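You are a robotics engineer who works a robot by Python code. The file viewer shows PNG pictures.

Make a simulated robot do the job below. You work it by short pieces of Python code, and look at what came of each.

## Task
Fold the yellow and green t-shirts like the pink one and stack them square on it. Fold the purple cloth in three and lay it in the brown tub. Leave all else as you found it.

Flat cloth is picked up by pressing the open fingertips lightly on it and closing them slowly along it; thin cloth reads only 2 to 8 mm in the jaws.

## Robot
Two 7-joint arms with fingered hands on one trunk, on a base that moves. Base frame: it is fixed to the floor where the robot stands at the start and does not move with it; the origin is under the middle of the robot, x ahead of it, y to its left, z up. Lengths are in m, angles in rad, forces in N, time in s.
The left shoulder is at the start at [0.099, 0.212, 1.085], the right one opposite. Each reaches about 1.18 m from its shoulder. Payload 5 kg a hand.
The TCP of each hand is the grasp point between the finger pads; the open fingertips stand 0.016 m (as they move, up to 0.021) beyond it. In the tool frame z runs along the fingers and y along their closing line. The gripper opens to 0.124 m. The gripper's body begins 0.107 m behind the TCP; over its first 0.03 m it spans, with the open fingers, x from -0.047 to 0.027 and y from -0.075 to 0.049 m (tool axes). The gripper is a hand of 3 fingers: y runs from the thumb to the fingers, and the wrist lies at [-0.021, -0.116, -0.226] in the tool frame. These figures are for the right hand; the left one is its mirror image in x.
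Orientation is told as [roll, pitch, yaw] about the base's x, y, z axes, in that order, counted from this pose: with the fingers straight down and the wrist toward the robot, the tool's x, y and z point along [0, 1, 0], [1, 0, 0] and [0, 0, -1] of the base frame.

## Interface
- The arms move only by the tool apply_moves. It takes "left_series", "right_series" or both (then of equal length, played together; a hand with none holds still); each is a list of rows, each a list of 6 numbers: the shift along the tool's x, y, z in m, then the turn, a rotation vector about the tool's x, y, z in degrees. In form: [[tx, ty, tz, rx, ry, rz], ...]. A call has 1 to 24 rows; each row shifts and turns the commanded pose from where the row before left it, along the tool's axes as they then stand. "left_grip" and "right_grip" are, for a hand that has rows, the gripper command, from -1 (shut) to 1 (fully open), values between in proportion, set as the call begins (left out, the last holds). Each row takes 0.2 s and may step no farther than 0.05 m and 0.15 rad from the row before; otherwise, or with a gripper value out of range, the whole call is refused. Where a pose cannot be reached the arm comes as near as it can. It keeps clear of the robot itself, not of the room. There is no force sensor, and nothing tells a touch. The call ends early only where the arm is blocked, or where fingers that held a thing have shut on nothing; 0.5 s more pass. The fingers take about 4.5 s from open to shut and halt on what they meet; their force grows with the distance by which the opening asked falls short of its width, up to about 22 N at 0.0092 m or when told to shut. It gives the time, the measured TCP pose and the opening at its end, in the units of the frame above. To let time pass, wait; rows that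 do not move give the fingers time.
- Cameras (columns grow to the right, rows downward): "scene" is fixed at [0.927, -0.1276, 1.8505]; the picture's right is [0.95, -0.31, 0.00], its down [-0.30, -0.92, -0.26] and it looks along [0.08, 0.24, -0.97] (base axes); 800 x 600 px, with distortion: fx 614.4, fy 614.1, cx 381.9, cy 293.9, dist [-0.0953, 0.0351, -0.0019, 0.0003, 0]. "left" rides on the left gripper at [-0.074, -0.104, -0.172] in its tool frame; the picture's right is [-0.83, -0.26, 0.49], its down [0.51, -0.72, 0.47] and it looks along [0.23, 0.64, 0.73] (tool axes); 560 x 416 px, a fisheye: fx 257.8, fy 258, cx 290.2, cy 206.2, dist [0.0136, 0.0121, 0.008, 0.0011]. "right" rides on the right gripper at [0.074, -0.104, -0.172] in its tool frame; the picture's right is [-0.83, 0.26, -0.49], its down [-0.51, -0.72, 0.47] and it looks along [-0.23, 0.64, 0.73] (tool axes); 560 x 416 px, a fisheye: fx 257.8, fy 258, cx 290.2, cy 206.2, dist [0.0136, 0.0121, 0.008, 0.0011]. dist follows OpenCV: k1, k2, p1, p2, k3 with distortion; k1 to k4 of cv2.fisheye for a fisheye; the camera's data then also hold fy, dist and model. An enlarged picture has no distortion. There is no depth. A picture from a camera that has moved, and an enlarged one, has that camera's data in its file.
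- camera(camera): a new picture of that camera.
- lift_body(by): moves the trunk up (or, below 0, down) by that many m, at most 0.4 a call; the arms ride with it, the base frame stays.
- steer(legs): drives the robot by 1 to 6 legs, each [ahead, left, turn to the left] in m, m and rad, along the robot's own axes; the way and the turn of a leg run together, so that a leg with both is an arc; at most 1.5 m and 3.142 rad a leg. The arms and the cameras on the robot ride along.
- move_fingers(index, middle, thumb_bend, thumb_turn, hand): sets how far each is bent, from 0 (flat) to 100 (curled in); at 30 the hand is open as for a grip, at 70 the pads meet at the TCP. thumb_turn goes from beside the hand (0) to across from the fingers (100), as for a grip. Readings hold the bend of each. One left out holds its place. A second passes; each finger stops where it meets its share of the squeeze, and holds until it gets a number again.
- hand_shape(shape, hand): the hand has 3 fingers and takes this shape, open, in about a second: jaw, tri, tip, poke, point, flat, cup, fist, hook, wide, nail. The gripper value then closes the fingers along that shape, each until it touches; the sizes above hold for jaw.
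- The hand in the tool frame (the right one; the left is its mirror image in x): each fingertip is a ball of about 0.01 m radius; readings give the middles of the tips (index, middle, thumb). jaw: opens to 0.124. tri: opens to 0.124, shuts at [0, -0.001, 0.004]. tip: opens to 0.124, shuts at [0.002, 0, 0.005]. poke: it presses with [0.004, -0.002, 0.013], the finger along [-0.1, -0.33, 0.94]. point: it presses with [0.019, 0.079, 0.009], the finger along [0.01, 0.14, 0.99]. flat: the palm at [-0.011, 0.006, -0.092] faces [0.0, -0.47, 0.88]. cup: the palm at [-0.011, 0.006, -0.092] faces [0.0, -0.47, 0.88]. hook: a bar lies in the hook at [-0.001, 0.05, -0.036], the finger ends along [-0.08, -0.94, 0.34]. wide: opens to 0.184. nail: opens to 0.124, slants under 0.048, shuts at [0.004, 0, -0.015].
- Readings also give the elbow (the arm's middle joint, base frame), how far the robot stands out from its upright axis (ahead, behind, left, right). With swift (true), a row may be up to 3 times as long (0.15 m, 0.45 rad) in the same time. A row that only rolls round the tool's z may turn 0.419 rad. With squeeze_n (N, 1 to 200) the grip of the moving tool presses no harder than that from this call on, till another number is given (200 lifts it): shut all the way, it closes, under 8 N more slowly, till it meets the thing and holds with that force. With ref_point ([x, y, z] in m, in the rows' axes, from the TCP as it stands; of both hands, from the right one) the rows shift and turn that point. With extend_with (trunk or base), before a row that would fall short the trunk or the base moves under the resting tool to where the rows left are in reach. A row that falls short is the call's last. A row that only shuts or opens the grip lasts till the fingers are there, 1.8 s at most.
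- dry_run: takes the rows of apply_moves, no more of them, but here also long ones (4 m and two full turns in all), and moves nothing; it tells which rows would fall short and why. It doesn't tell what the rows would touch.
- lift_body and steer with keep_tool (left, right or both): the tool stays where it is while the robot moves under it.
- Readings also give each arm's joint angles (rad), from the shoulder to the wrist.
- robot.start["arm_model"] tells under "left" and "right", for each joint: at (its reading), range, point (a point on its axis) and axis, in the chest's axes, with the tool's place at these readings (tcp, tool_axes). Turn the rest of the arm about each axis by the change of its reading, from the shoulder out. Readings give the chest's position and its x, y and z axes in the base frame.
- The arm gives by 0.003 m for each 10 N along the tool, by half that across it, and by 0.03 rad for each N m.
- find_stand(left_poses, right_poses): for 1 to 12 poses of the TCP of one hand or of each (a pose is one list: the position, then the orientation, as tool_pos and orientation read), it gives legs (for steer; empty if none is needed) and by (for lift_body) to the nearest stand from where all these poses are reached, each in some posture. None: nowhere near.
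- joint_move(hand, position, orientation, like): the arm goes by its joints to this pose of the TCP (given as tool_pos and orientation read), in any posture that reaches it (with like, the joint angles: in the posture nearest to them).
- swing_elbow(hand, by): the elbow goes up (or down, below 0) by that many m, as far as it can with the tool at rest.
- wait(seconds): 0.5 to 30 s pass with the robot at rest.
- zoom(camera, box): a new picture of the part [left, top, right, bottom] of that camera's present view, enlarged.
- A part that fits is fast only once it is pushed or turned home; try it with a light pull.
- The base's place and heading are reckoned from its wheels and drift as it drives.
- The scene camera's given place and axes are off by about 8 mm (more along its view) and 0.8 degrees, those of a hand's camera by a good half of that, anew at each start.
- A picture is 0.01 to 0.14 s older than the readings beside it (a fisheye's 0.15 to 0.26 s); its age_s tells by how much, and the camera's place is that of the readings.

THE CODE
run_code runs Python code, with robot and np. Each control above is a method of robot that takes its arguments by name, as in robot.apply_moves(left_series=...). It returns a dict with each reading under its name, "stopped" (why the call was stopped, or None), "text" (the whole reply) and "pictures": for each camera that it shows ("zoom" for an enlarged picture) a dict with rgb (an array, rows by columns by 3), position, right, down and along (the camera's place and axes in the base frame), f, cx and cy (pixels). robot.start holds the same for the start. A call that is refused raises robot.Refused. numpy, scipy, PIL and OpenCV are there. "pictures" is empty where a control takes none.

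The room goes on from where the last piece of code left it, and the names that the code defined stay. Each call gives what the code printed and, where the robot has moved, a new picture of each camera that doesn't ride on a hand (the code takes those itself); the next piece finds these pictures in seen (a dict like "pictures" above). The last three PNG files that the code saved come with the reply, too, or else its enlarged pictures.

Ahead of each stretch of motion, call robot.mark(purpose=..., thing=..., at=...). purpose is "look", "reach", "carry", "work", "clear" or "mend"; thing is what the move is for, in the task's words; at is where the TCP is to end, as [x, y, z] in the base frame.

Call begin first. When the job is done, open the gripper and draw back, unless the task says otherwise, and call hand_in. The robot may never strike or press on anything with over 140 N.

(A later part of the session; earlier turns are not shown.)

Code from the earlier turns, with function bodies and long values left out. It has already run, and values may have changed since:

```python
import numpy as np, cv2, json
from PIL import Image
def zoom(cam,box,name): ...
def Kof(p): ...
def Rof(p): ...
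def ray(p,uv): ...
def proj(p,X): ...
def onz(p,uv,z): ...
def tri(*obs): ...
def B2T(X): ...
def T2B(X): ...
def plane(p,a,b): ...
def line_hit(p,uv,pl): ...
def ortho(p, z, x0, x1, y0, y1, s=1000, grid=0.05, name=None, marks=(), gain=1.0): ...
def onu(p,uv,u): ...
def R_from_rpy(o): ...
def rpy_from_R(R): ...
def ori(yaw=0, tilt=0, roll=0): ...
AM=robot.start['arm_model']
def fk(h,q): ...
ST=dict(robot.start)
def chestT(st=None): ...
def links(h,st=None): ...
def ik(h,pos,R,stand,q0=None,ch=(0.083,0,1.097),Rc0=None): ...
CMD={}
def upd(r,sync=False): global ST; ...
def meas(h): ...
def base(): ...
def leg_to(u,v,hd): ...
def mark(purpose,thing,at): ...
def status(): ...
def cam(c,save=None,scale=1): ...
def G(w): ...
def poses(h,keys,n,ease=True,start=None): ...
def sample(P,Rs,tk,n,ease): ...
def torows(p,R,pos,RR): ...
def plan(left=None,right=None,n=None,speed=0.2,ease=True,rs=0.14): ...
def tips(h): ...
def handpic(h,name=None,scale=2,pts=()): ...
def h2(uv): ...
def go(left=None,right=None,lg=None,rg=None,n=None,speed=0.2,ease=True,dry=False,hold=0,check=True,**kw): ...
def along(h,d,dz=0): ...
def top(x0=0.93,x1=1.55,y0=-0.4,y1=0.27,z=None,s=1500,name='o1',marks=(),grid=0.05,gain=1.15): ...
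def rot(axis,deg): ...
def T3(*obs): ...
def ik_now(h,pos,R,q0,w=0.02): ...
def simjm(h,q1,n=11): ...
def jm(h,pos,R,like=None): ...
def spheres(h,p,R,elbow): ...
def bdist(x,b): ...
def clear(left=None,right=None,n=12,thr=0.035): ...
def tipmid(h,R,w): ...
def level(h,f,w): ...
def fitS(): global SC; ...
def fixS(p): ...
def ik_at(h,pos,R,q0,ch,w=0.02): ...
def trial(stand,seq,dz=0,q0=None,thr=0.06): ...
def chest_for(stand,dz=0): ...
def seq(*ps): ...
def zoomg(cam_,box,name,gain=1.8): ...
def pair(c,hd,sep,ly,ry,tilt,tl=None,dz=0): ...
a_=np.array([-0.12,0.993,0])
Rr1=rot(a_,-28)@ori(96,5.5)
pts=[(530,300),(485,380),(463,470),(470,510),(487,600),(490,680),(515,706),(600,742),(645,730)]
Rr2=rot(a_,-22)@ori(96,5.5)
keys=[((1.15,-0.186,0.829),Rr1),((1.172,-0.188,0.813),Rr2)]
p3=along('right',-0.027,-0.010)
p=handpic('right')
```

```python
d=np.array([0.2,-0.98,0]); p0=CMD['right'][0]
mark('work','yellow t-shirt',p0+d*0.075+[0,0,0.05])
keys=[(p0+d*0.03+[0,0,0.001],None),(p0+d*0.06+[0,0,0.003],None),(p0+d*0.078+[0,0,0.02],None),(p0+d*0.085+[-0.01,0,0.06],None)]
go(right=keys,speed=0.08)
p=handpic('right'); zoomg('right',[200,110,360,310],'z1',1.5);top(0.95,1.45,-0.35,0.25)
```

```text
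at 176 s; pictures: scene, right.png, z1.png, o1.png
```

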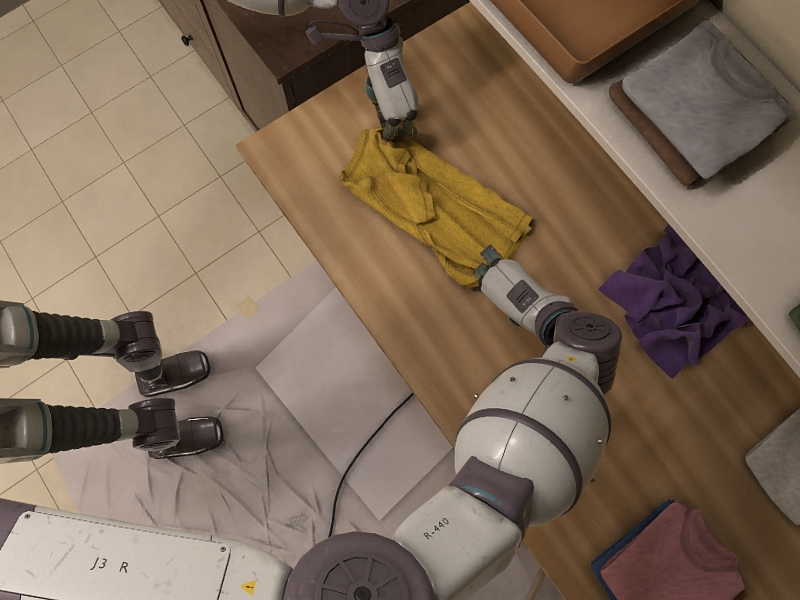

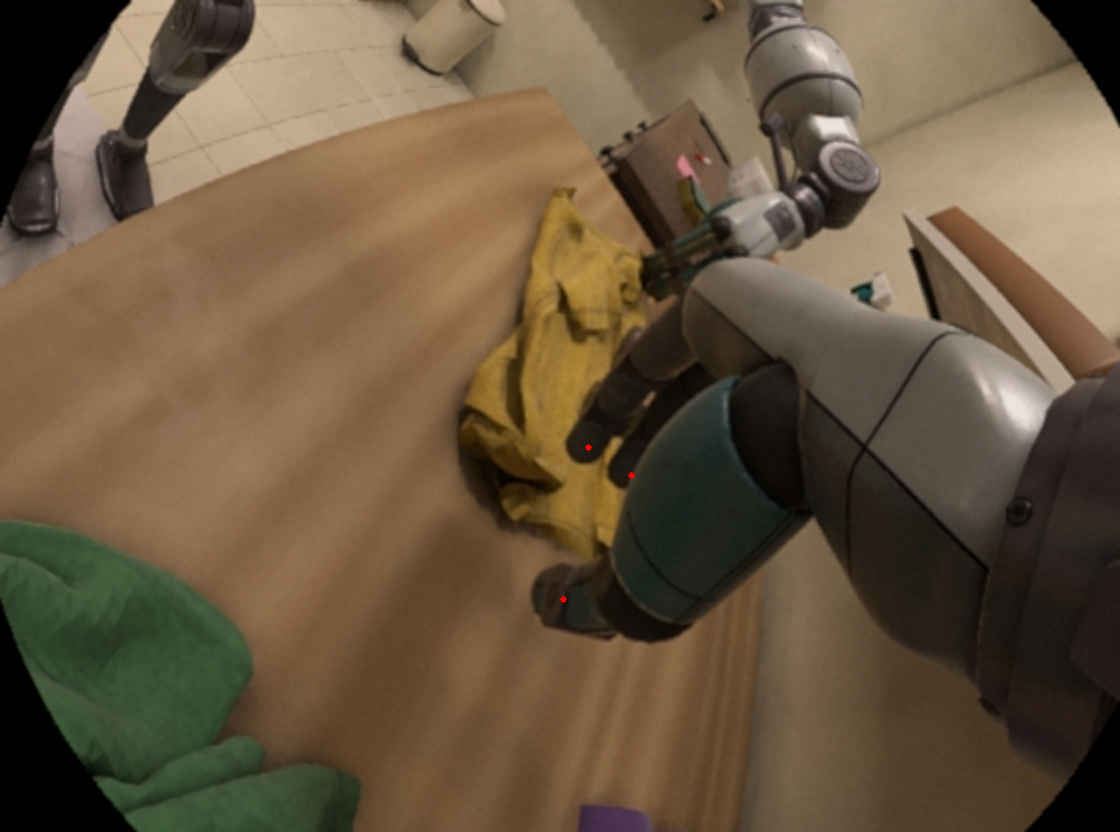

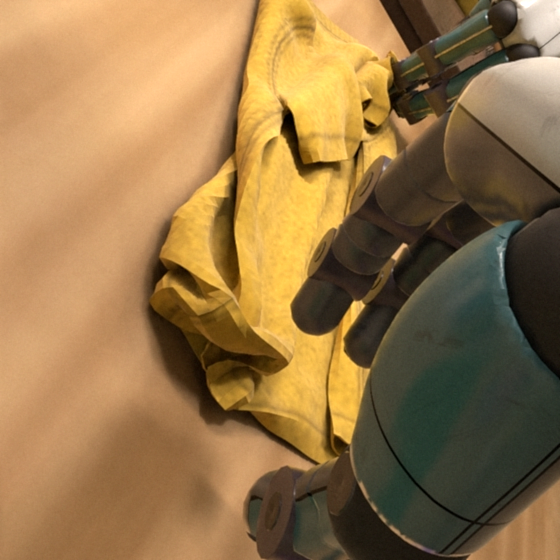

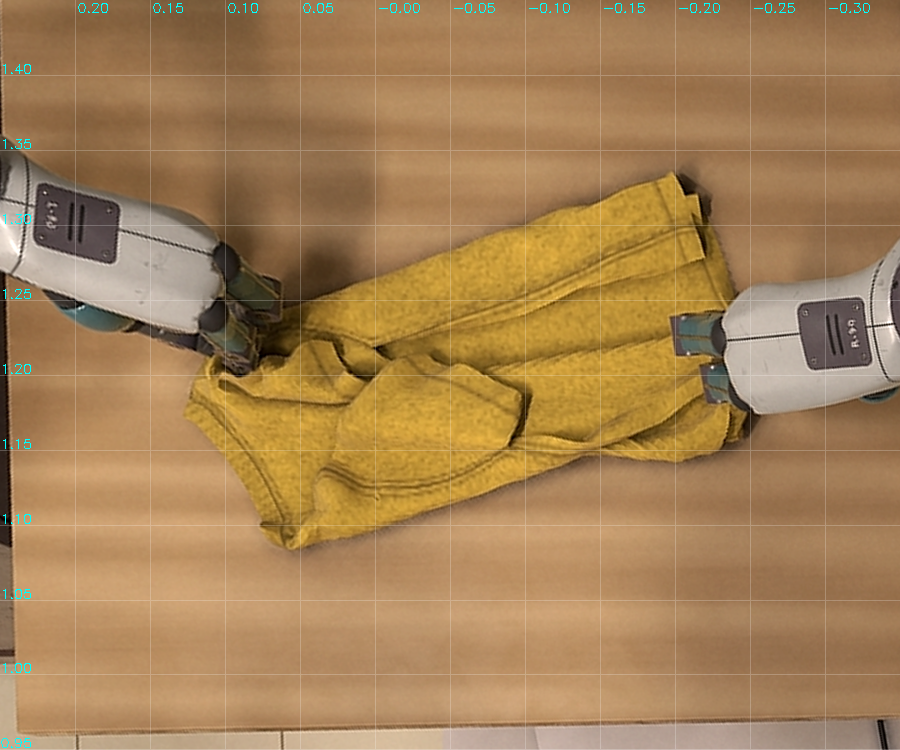

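```python
zR=zoomg('right',[220,180,320,290],'z1',1.7)
zS=zoomg('scene',[420,200,540,300],'z2',1.4)
pL=handpic('left')
status()
```

```text
t 175.6 base [  0.449   0.064 -20.054] chest [0.4743 0.0545 1.3242]
left tcp [1.2107 0.085  0.8055] err [-0.001   0.0002  0.0005] rot err [ 0.002 -0.     0.001] w 0.0 elbow [0.92 0.49 1.12] q [ 1.18  0.9  -1.1   1.44  1.71 -1.01 -1.04] bend [69.0, 72.0, 70.0, 100.0]
right tcp [ 1.1825 -0.2974  0.8635] err [-0.0003  0.0006  0.0005] rot err [-0.004 -0.004  0.004] w 0.0499 elbow [ 0.76 -0.49  1.3 ] q [ 1.91  0.49 -2.22  1.15 -0.23  0.84  0.86] bend [54.0, 54.0, 54.0, 100.0]
at 176 s; pictures: z1.png, z2.png, left.png
```

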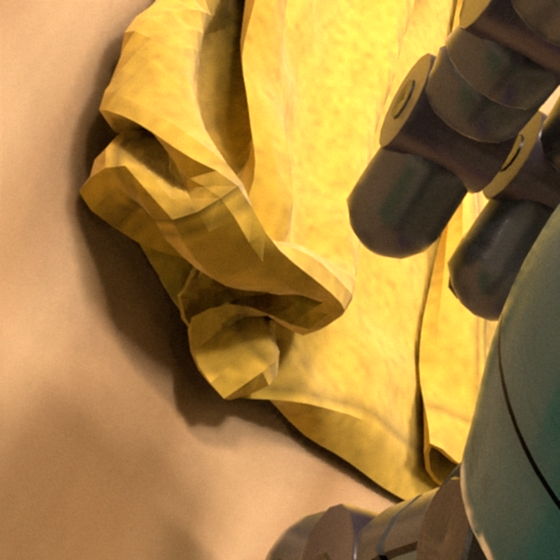

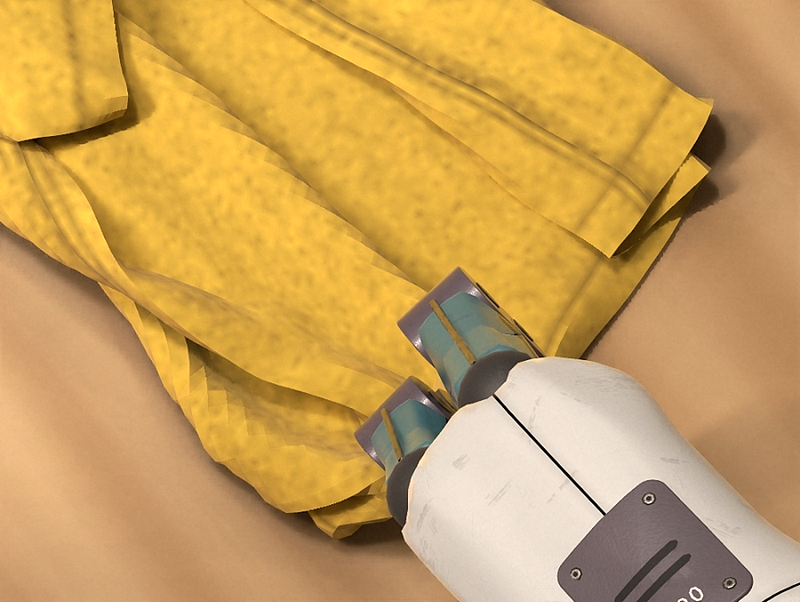

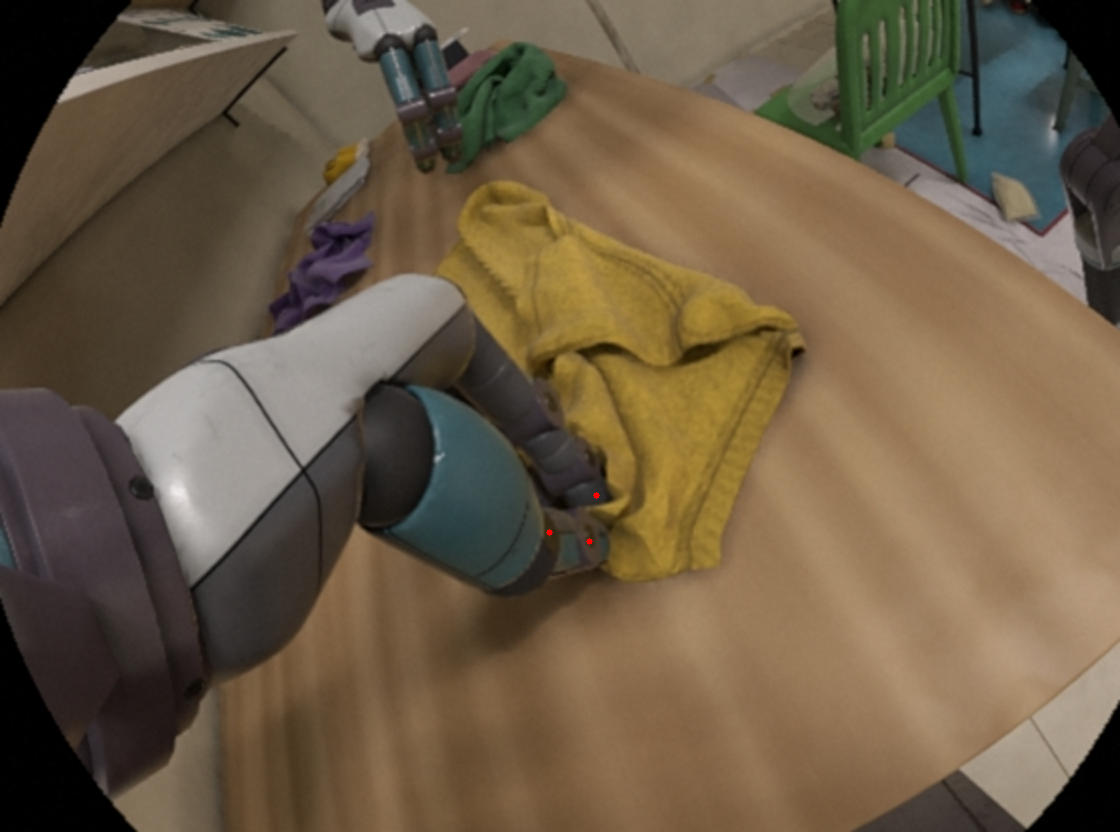

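```python
zL=zoomg('left',[205,70,305,150],'z2',1.7)
print(zL['rgb'].shape, zR['rgb'].shape)
im=np.clip(zL['rgb']*1.7,0,255).astype(np.uint8).copy()
for uv,col in [((350,295),(255,0,0)),((245,195),(0,0,255)),((85,190),(0,160,0)),((230,397),(255,0,255)),((102,105),(0,255,255))]:
    for z in (0.775,0.785,0.795,0.805,0.815,0.825):
        X=onz(zR,[uv],z); q=proj(zL,X)[0]; cv2.circle(im,(int(q[0]),int(q[1])),3,col,-1)
    print(uv,[B2T(onz(zR,[uv],z))[0].round(3).tolist() for z in (0.775,0.795,0.815)])
Image.fromarray(im).save('z2.png')
```

```text
(560, 560, 3) (560, 560, 3)
(350, 295) [[1.234, -0.195, 0.775], [1.218, -0.217, 0.795], [1.202, -0.24, 0.815]]
(245, 195) [[1.188, -0.202, 0.775], [1.176, -0.224, 0.795], [1.165, -0.246, 0.815]]
(85, 190) [[1.151, -0.243, 0.775], [1.143, -0.261, 0.795], [1.135, -0.279, 0.815]]
(230, 397) [[1.212, -0.252, 0.775], [1.198, -0.269, 0.795], [1.184, -0.286, 0.815]]
(102, 105) [[1.142, -0.221, 0.775], [1.135, -0.241, 0.795], [1.127, -0.261, 0.815]]
at 176 s; pictures: z2.png
```

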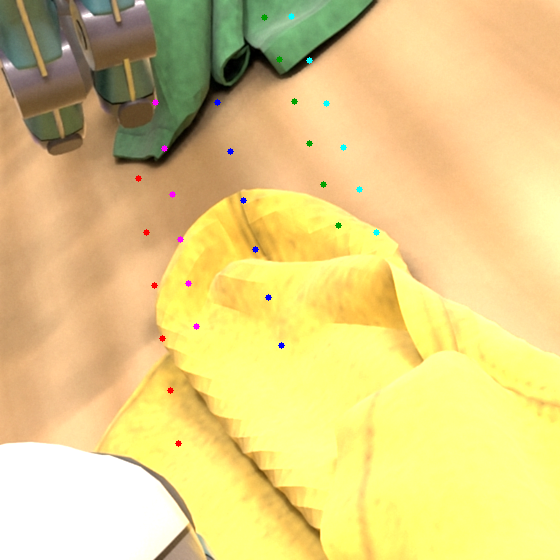

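```python
zS=fixS(robot.zoom(camera='scene',box=[400,200,520,290])['pictures']['zoom'])
Image.fromarray(np.clip(zS['rgb']*1.3,0,255).astype(np.uint8)).save('z1.png')
zL=zoomg('left',[225,80,315,160],'z2',1.25)
zR=zoomg('right',[225,150,305,250],'z3',1.4)
```

```text
at 176 s; pictures: z1.png, z2.png, z3.png
```

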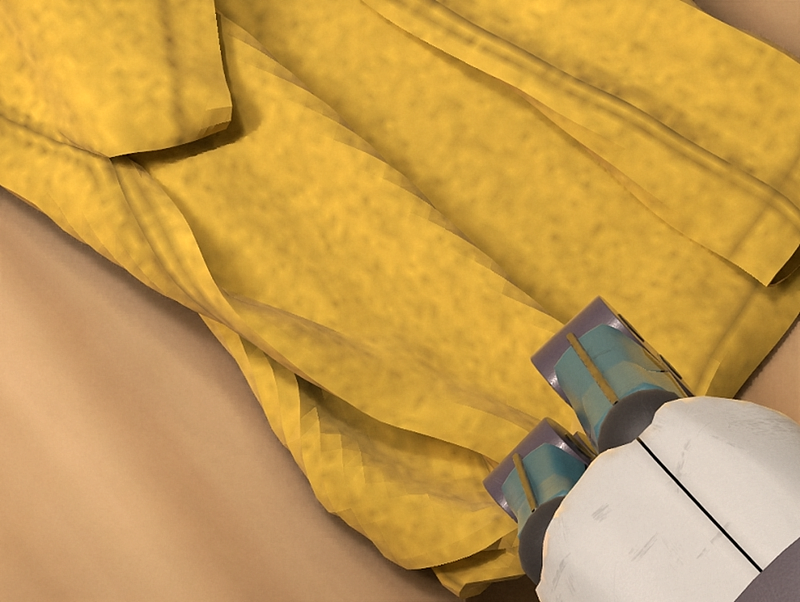

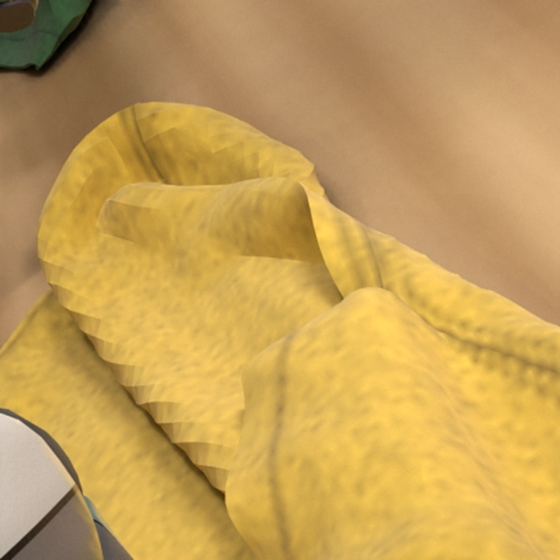

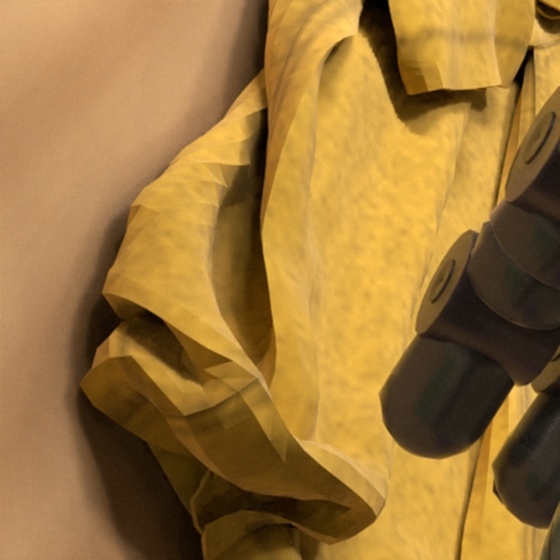

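```python
rid=[(150,180),(205,265),(235,312),(300,376),(370,420),(440,440),(487,455)]
im=np.clip(zR['rgb']*1.4,0,255).astype(np.uint8).copy(); im2=np.clip(zL['rgb']*1.25,0,255).astype(np.uint8).copy()
for z,col in ((0.78,(255,0,0)),(0.79,(0,160,0)),(0.80,(0,0,255))):
    X=onz(zS,rid,z); print(z,B2T(X).round(3).tolist())
    for q in proj(zR,X): cv2.circle(im,(int(q[0]),int(q[1])),3,col,-1)
    for q in proj(zL,X): cv2.circle(im2,(int(q[0]),int(q[1])),3,col,-1)
Image.fromarray(np.hstack([im,im2])).save('z3.png')
for yaw in (0,15,25):
  for tilt in (0,15):
    q,e,P=ik_now('right',np.array([1.16,-0.18,0.86]),ori(yaw,tilt),[1.2,0.6,-1.1,1.9,0.3,-1.5,1.3]); print(yaw,tilt,q.round(2),round(e,3),P[3].round(2))
    q,e,P=ik_now('right',np.array([1.16,-0.18,0.86]),ori(yaw,tilt),ST['right_joint angles']); print('   cur',q.round(2),round(e,3),P[3].round(2))
print(AM['right']['range'])
```

```text
0.78 [[1.157, -0.102, 0.78], [1.155, -0.13, 0.78], [1.154, -0.146, 0.78], [1.157, -0.171, 0.78], [1.165, -0.191, 0.78], [1.178, -0.207, 0.78], [1.185, -0.217, 0.78]]
0.79 [[1.154, -0.105, 0.79], [1.152, -0.133, 0.79], [1.151, -0.149, 0.79], [1.154, -0.173, 0.79], [1.163, -0.194, 0.79], [1.174, -0.209, 0.79], [1.182, -0.219, 0.79]]
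0.8 [[1.151, -0.108, 0.8], [1.149, -0.136, 0.8], [1.148, -0.151, 0.8], [1.152, -0.175, 0.8], [1.16, -0.196, 0.8], [1.171, -0.21, 0.8], [1.179, -0.221, 0.8]]
0 0 [ 1.26  0.51 -1.19  1.68  0.59 -1.17  0.77] 0.0 [ 0.69 -0.46  1.07]
   cur [ 2.06  0.36 -2.32  1.68  0.77 -0.63  1.57] 0.0 [ 0.8  -0.44  1.37]
0 15 [ 1.21  0.59 -1.26  1.79  0.28 -0.98  0.98] 0.0 [ 0.65 -0.48  1.06]
   cur [ 1.77  0.56 -2.    1.79  0.27 -0.83  1.61] 0.001 [ 0.74 -0.5   1.25]
15 0 [ 1.27  0.53 -1.19  1.65  0.78 -1.04  0.45] 0.0 [ 0.68 -0.47  1.08]
   cur [ 2.15  0.29 -2.49  1.65  0.74 -0.33  1.5 ] 0.0 [ 0.81 -0.42  1.41]
15 15 [ 1.28  0.64 -1.32  1.75  0.53 -0.73  0.7 ] 0.0 [ 0.65 -0.51  1.09]
   cur [ 1.83  0.59 -2.07  1.75  0.28 -0.53  1.47] 0.001 [ 0.73 -0.52  1.27]
25 0 [ 1.26  0.53 -1.15  1.61  0.91 -1.01  0.19] 0.001 [ 0.68 -0.47  1.07]
   cur [ 2.17  0.27 -2.55  1.61  0.8  -0.16  1.33] 0.001 [ 0.81 -0.41  1.42]
25 15 [ 1.33  0.66 -1.36  1.69  0.79 -0.6   0.41] 0.001 [ 0.65 -0.52  1.11]
   cur [ 1.88  0.58 -2.14  1.69  0.3  -0.31  1.39] 0.0 [ 0.73 -0.51  1.29]
[[-1.15192, 2.96706], [-0.40143, 2.56563], [-2.56563, 2.56563], [0.03491, 2.51327], [-2.86234, 2.86234], [-2.00713, 2.00713], [-3.00197, 3.00197]]
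at 176 s; pictures: z3.png
```

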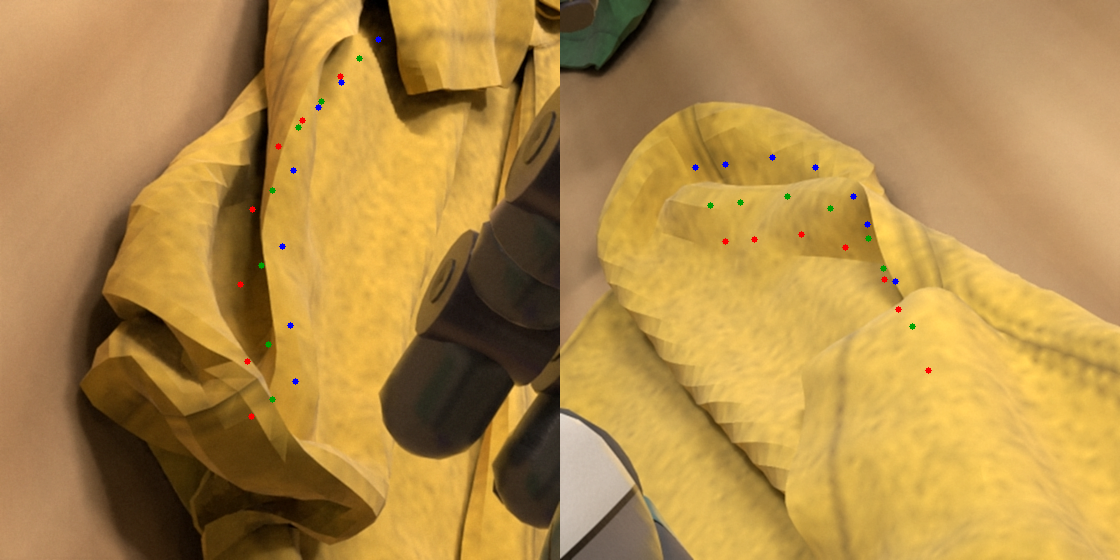

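```python
Rg=ori(18,0)
qg,e,P=ik_now('right',np.array([1.15,-0.185,0.875]),Rg,[1.2,0.6,-1.1,1.9,0.3,-1.5,1.3]); print(qg.round(2),e)
simjm('right',qg)
```

```text
[ 1.27  0.56 -1.17  1.68  0.83 -1.05  0.38] 0.00047211177522036256
0.0 tcp [ 1.18 -0.3   0.86] cam [ 1.07 -0.43  0.98] wrist [ 1.14 -0.44  1.07] elbow [ 0.76 -0.49  1.3 ]
0.1 tcp [ 1.22 -0.25  0.87] cam [ 1.07 -0.37  0.96] wrist [ 1.13 -0.4   1.05] elbow [ 0.76 -0.49  1.28]
0.2 tcp [ 1.25 -0.21  0.88] cam [ 1.08 -0.32  0.95] wrist [ 1.13 -0.37  1.04] elbow [ 0.76 -0.49  1.25]
0.3 tcp [ 1.27 -0.19  0.9 ] cam [ 1.08 -0.27  0.95] wrist [ 1.12 -0.33  1.04] elbow [ 0.75 -0.49  1.23]
0.4 tcp [ 1.29 -0.18  0.9 ] cam [ 1.09 -0.23  0.95] wrist [ 1.11 -0.3   1.04] elbow [ 0.74 -0.49  1.2 ]
0.5 tcp [ 1.29 -0.18  0.91] cam [ 1.09 -0.2   0.96] wrist [ 1.1  -0.28  1.04] elbow [ 0.74 -0.49  1.18]
0.6 tcp [ 1.28 -0.18  0.9 ] cam [ 1.08 -0.18  0.98] wrist [ 1.09 -0.26  1.05] elbow [ 0.73 -0.49  1.16]
0.7 tcp [ 1.26 -0.18  0.89] cam [ 1.08 -0.16  0.99] wrist [ 1.08 -0.25  1.06] elbow [ 0.72 -0.48  1.14]
0.8 tcp [ 1.24 -0.19  0.89] cam [ 1.06 -0.15  1.01] wrist [ 1.07 -0.24  1.07] elbow [ 0.7  -0.48  1.12]
0.9 tcp [ 1.2  -0.19  0.88] cam [ 1.05 -0.15  1.03] wrist [ 1.06 -0.24  1.09] elbow [ 0.69 -0.48  1.1 ]
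1.0 tcp [ 1.15 -0.18  0.88] cam [ 1.03 -0.15  1.05] wrist [ 1.05 -0.24  1.1 ] elbow [ 0.67 -0.48  1.08]
at 176 s; pictures: none, as the robot has not moved
```

```python
mark('mend','yellow t-shirt',(1.155,-0.185,0.80))
jm('right',np.array([1.15,-0.185,0.865]),Rg,like=qg)
status()
p=handpic('right',pts=[(1.153,-0.174,0.795),(1.162,-0.195,0.795)]); zoomg('right',[220,170,340,310],'z1',1.5); top(0.95,1.45,-0.35,0.25)
```

```text
t 179.2 base [  0.449   0.064 -20.054] chest [0.4746 0.0543 1.3237]
left tcp [1.211  0.0849 0.8057] err [-0.0007  0.0001  0.0007] rot err [ 0.002 -0.     0.001] w 0.0 elbow [0.92 0.49 1.12] q [ 1.18  0.9  -1.1   1.45  1.71 -1.01 -1.03] bend [69.0, 72.0, 70.0, 100.0]
right tcp [ 1.15   -0.1855  0.8647] err [0. 0. 0.] rot err [0. 0. 0.] w 0.0502 elbow [ 0.67 -0.48  1.08] q [ 1.27  0.56 -1.18  1.67  0.82 -1.03  0.39] bend [54.0, 54.0, 54.0, 100.0]
at 179 s; pictures: scene, right.png, z1.png, o1.png
```

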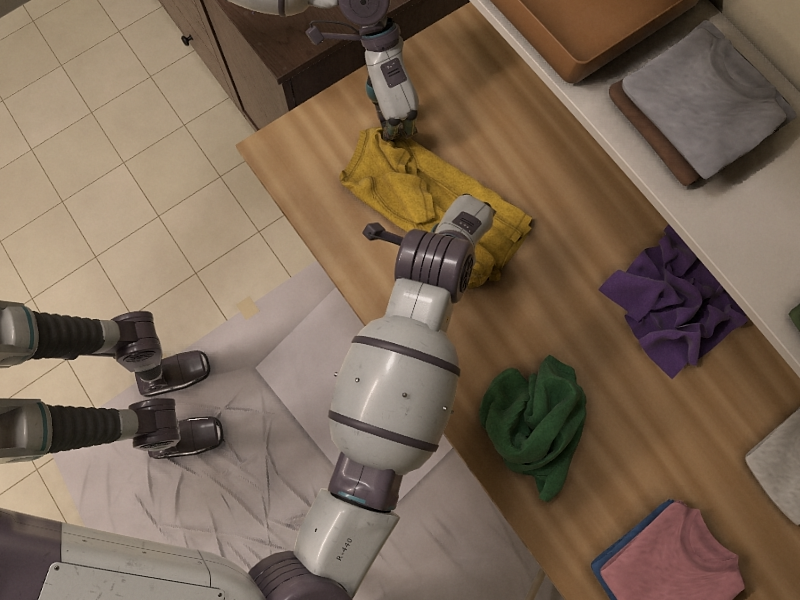

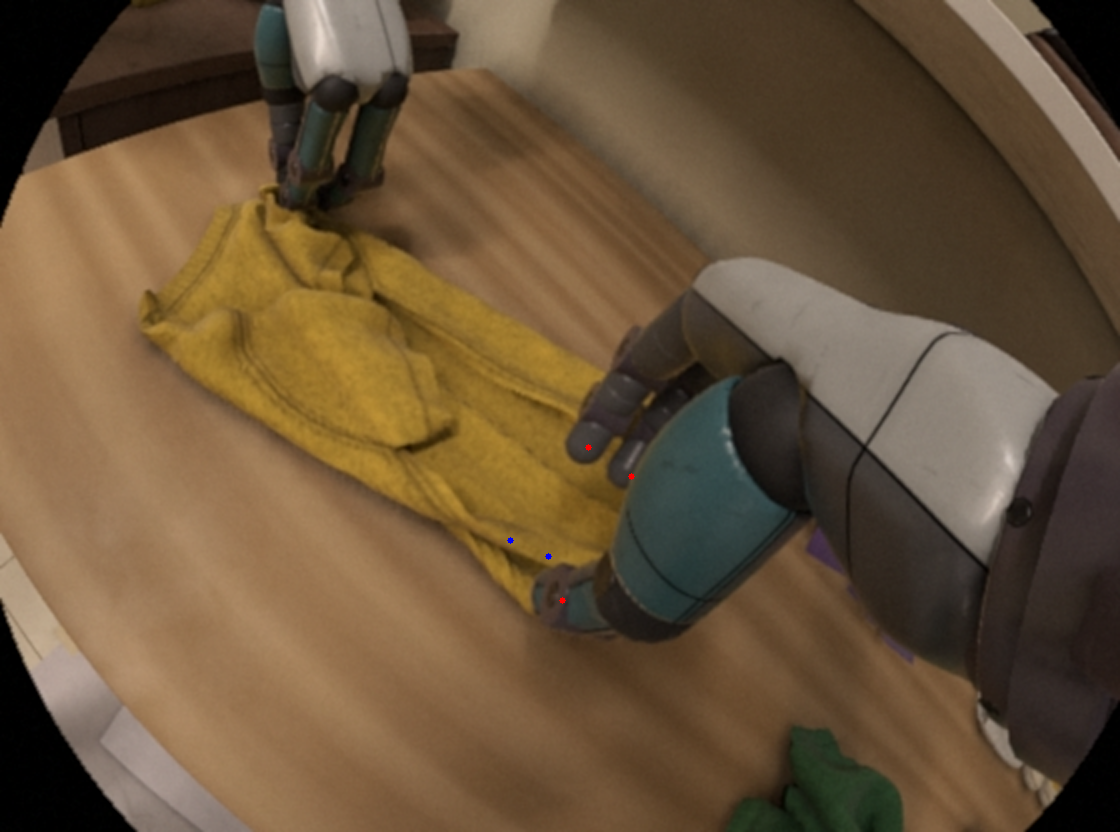

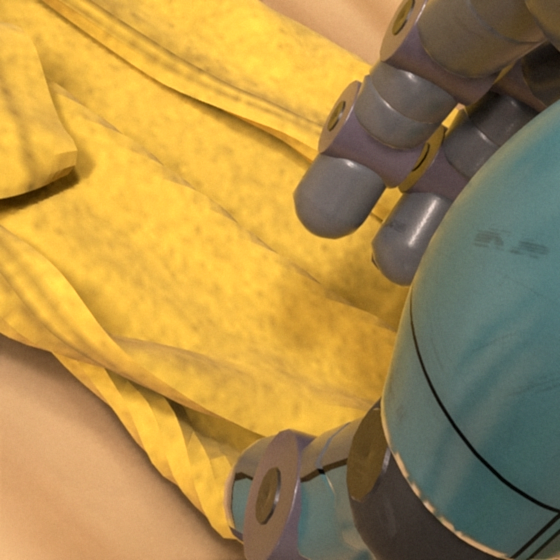

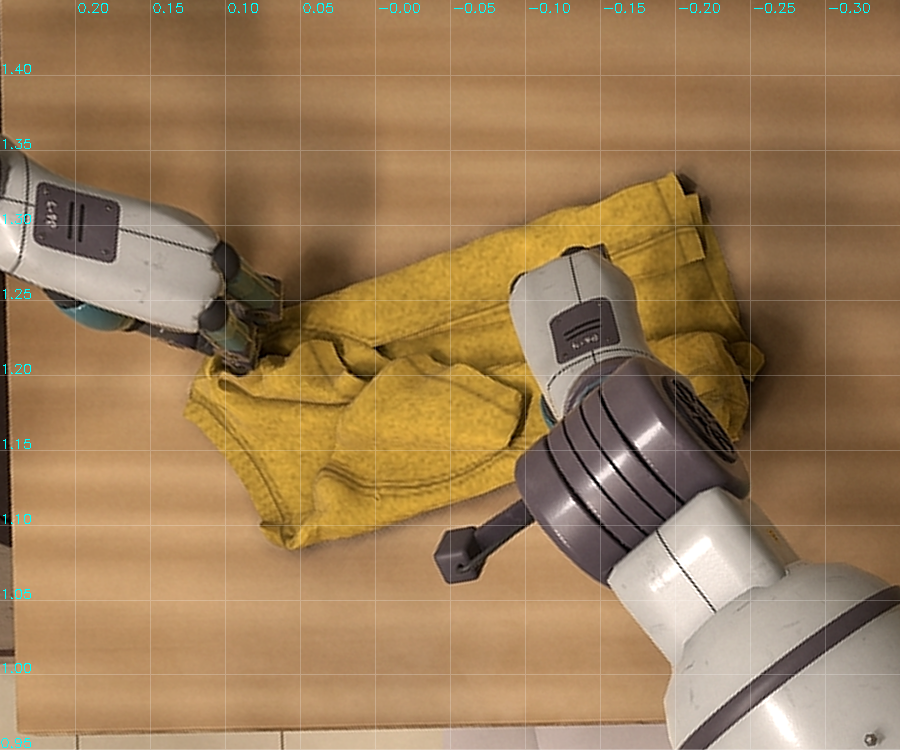

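```python
pg=np.array([1.154,-0.186,0.798])
go(right=[(pg,Rg)],rg=G(0.036),n=5)
print(tips('right').round(4))
go(right=[(pg,Rg)],rg=-1,n=7,hold=2)
print(tips('right').round(4))
go(right=[((1.148,-0.175,0.85),Rg),((1.145,-0.15,0.905),Rg)],speed=0.12)
p=handpic('right'); zoomg('left',[200,40,340,160],'z2',1.25); top(0.95,1.45,-0.35,0.25)
```

```text
[[ 1.1776 -0.169   0.7938]
 [ 1.1852 -0.1929  0.7937]
 [ 1.1277 -0.1944  0.7959]]
[[ 1.1539 -0.1726  0.7935]
 [ 1.1643 -0.199   0.7942]
 [ 1.1445 -0.1911  0.7955]]
at 187 s; pictures: scene, right.png, z2.png, o1.png
```

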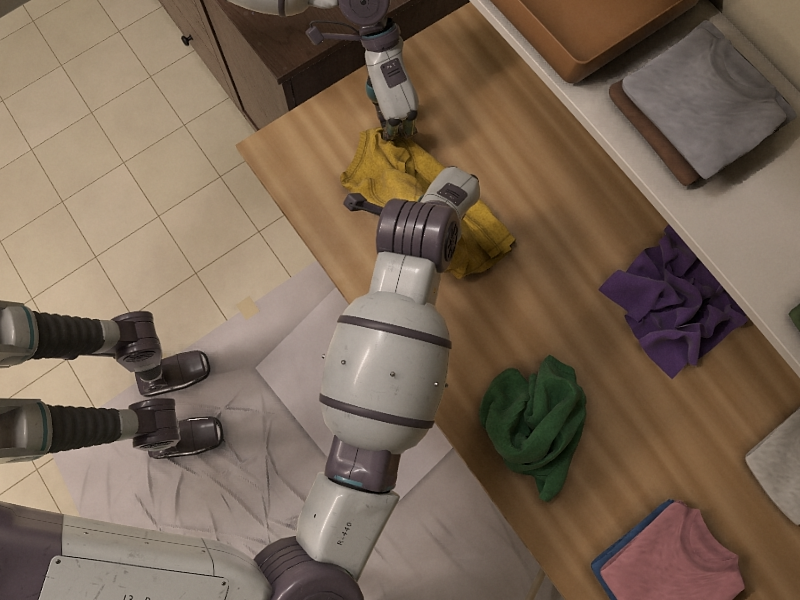

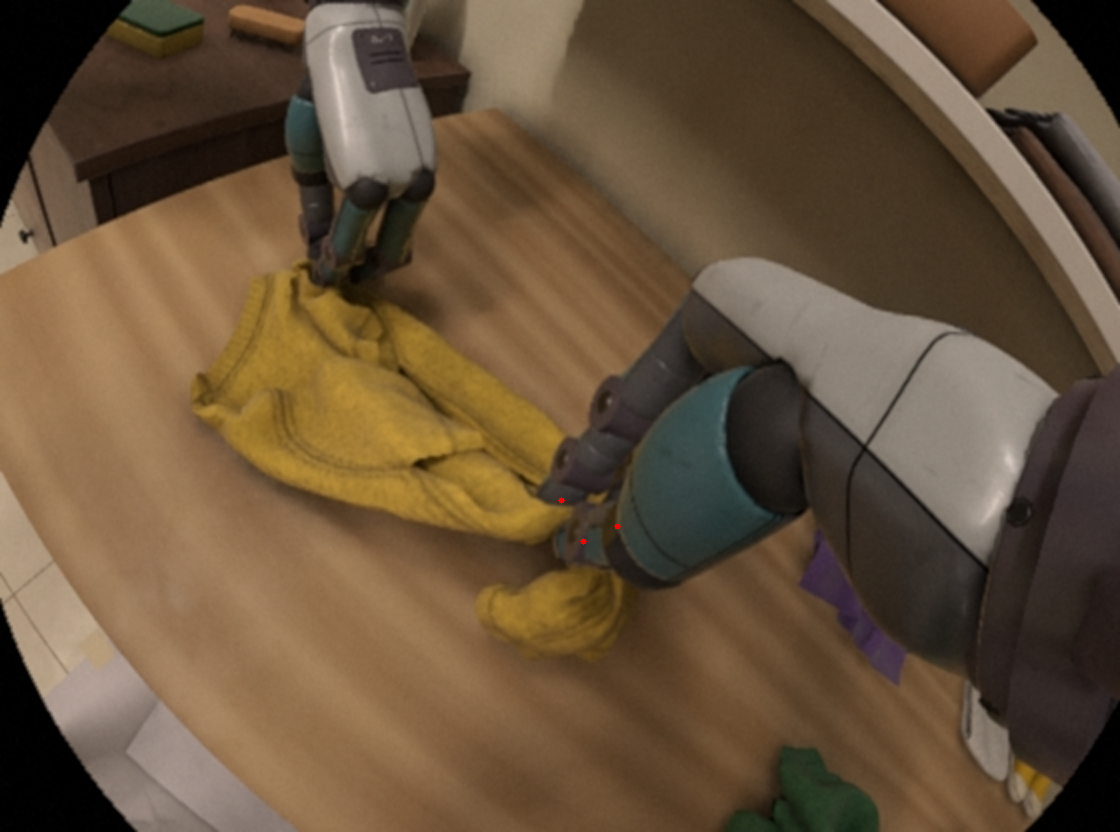

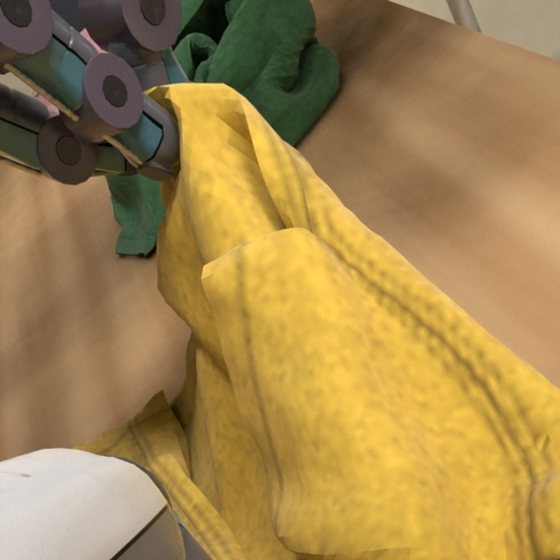

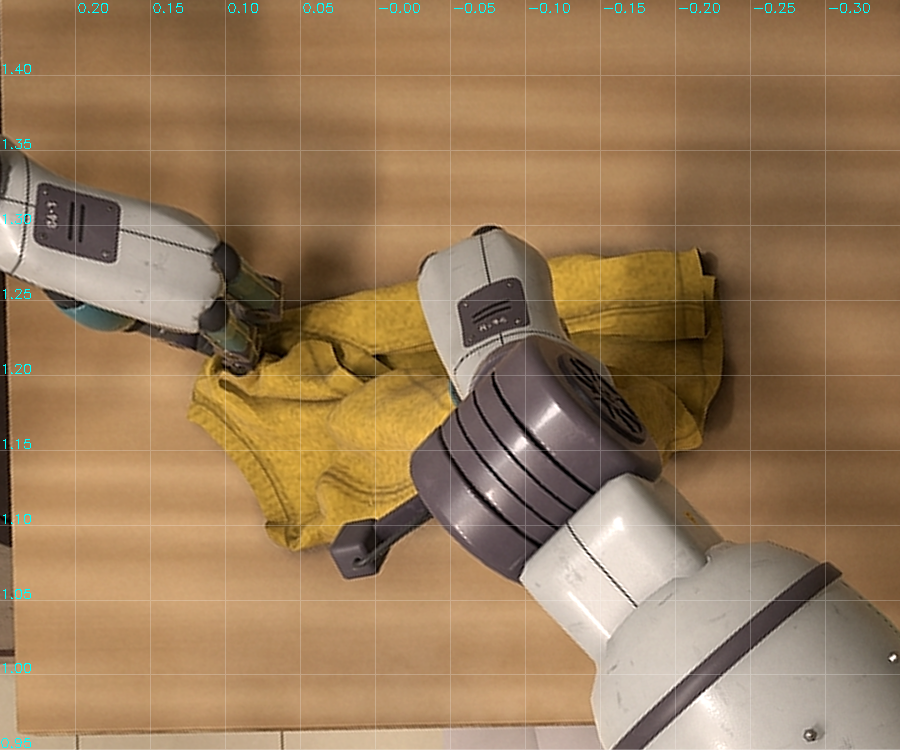

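```python
zR=zoomg('right',[220,230,340,350],'z1',1.5); zS=zoomg('scene',[420,190,540,290],'z2',1.3)
```

```text
at 187 s; pictures: z1.png, z2.png
```

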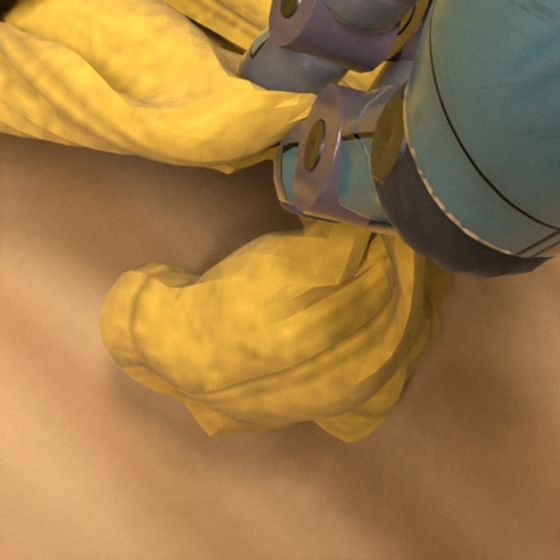

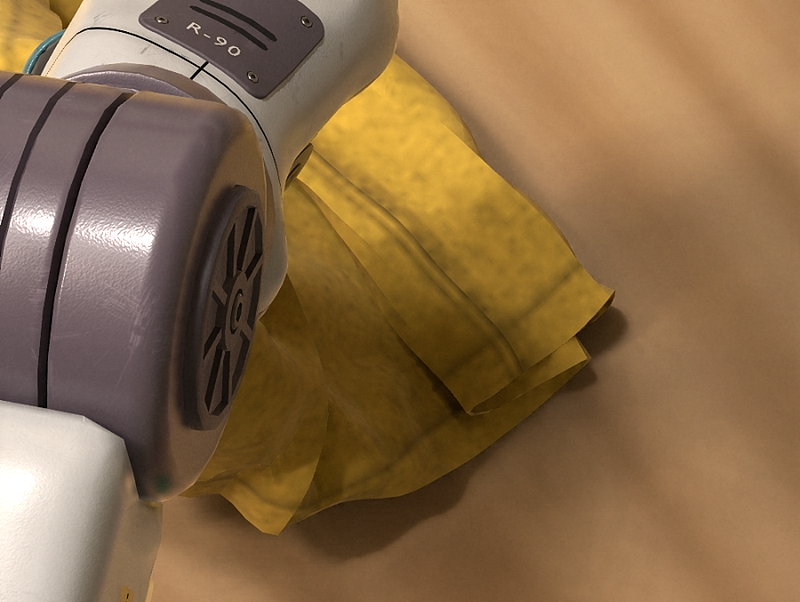

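```python
Rg2=ori(8,12)
keys=[((1.122,-0.112,0.895),Rg),((1.088,-0.085,0.862),Rg2),((1.07,-0.08,0.835),Rg2)]
clear(None,keys)
go(right=keys,speed=0.12)
p=handpic('right'); zR=zoomg('right',[220,230,380,390],'z1',1.5); top(0.95,1.45,-0.35,0.25)
```

```text
left end q [ 1.19  0.9  -1.1   1.45  1.71 -1.01 -1.04] elbow [0.92 0.49 1.12]
right end q [ 1.01  0.53 -1.18  1.97  0.22 -1.1   0.85] elbow [ 0.61 -0.45  0.99]
clear N 12 {}
at 188 s; pictures: scene, right.png, z1.png, o1.png
```

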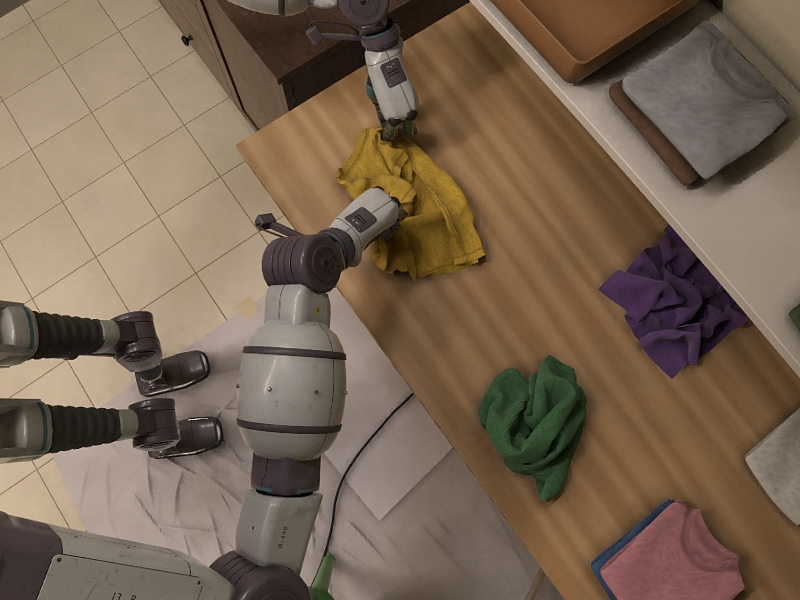

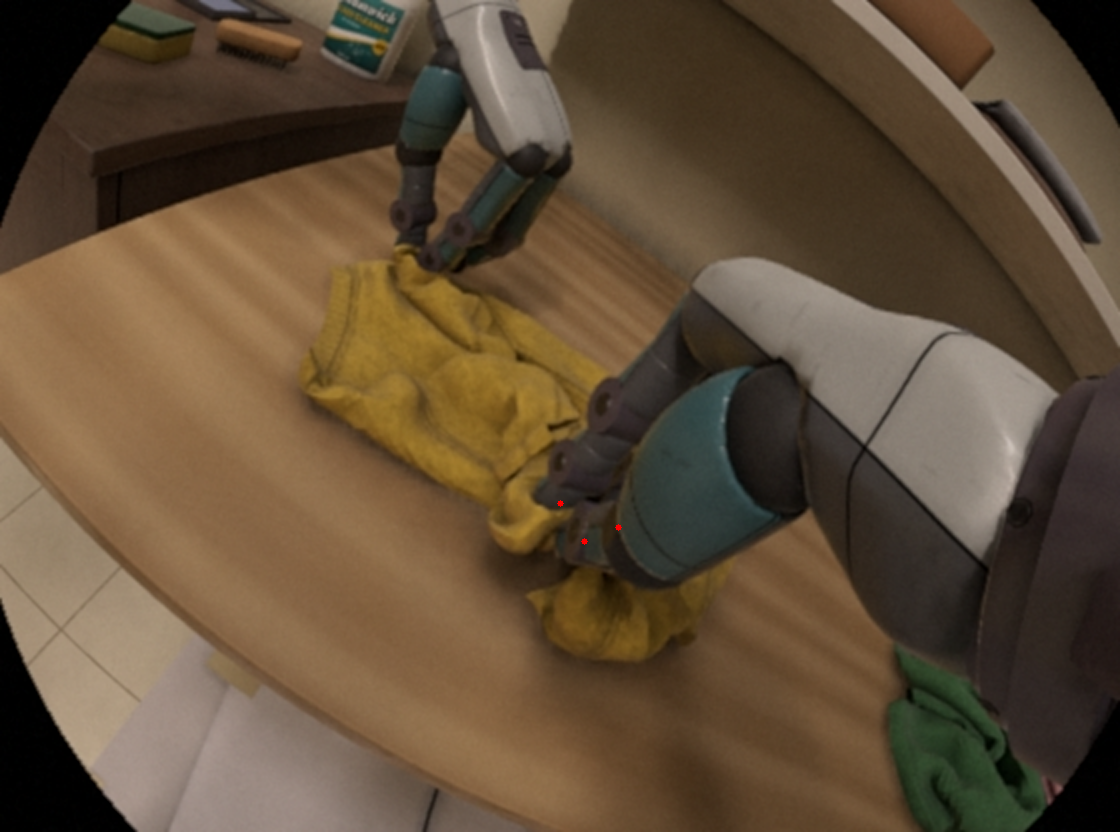

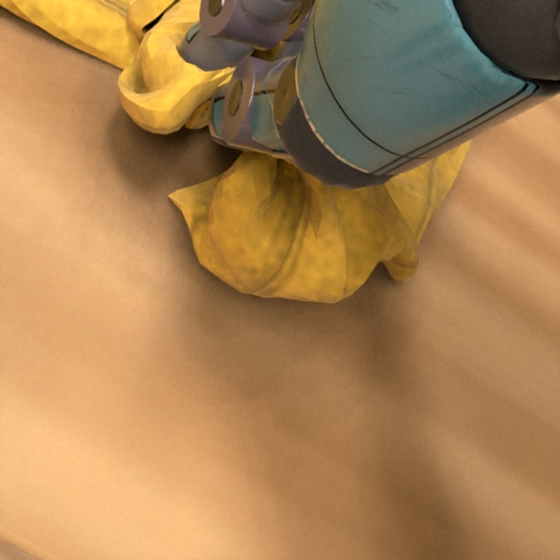

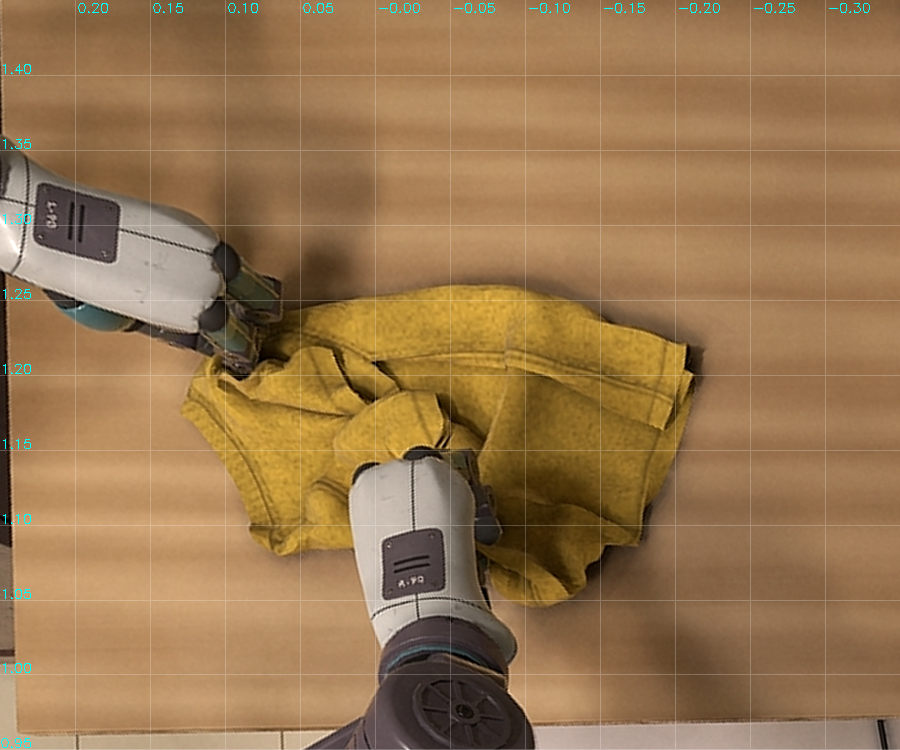

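```python
mark('mend','yellow t-shirt',(1.05,-0.15,0.87))
go(right=[((1.058,-0.088,0.822),Rg2)],n=3)
go(right=[((1.056,-0.09,0.822),Rg2)],rg=G(0.045),n=6)
go(right=[((1.05,-0.10,0.86),Rg2),((1.04,-0.17,0.875),Rg2)],speed=0.15)
p=handpic('right'); zR=zoomg('right',[170,190,310,330],'z1',1.5); top(0.95,1.45,-0.35,0.25)
```

```text
at 193 s; pictures: scene, right.png, z1.png, o1.png
```

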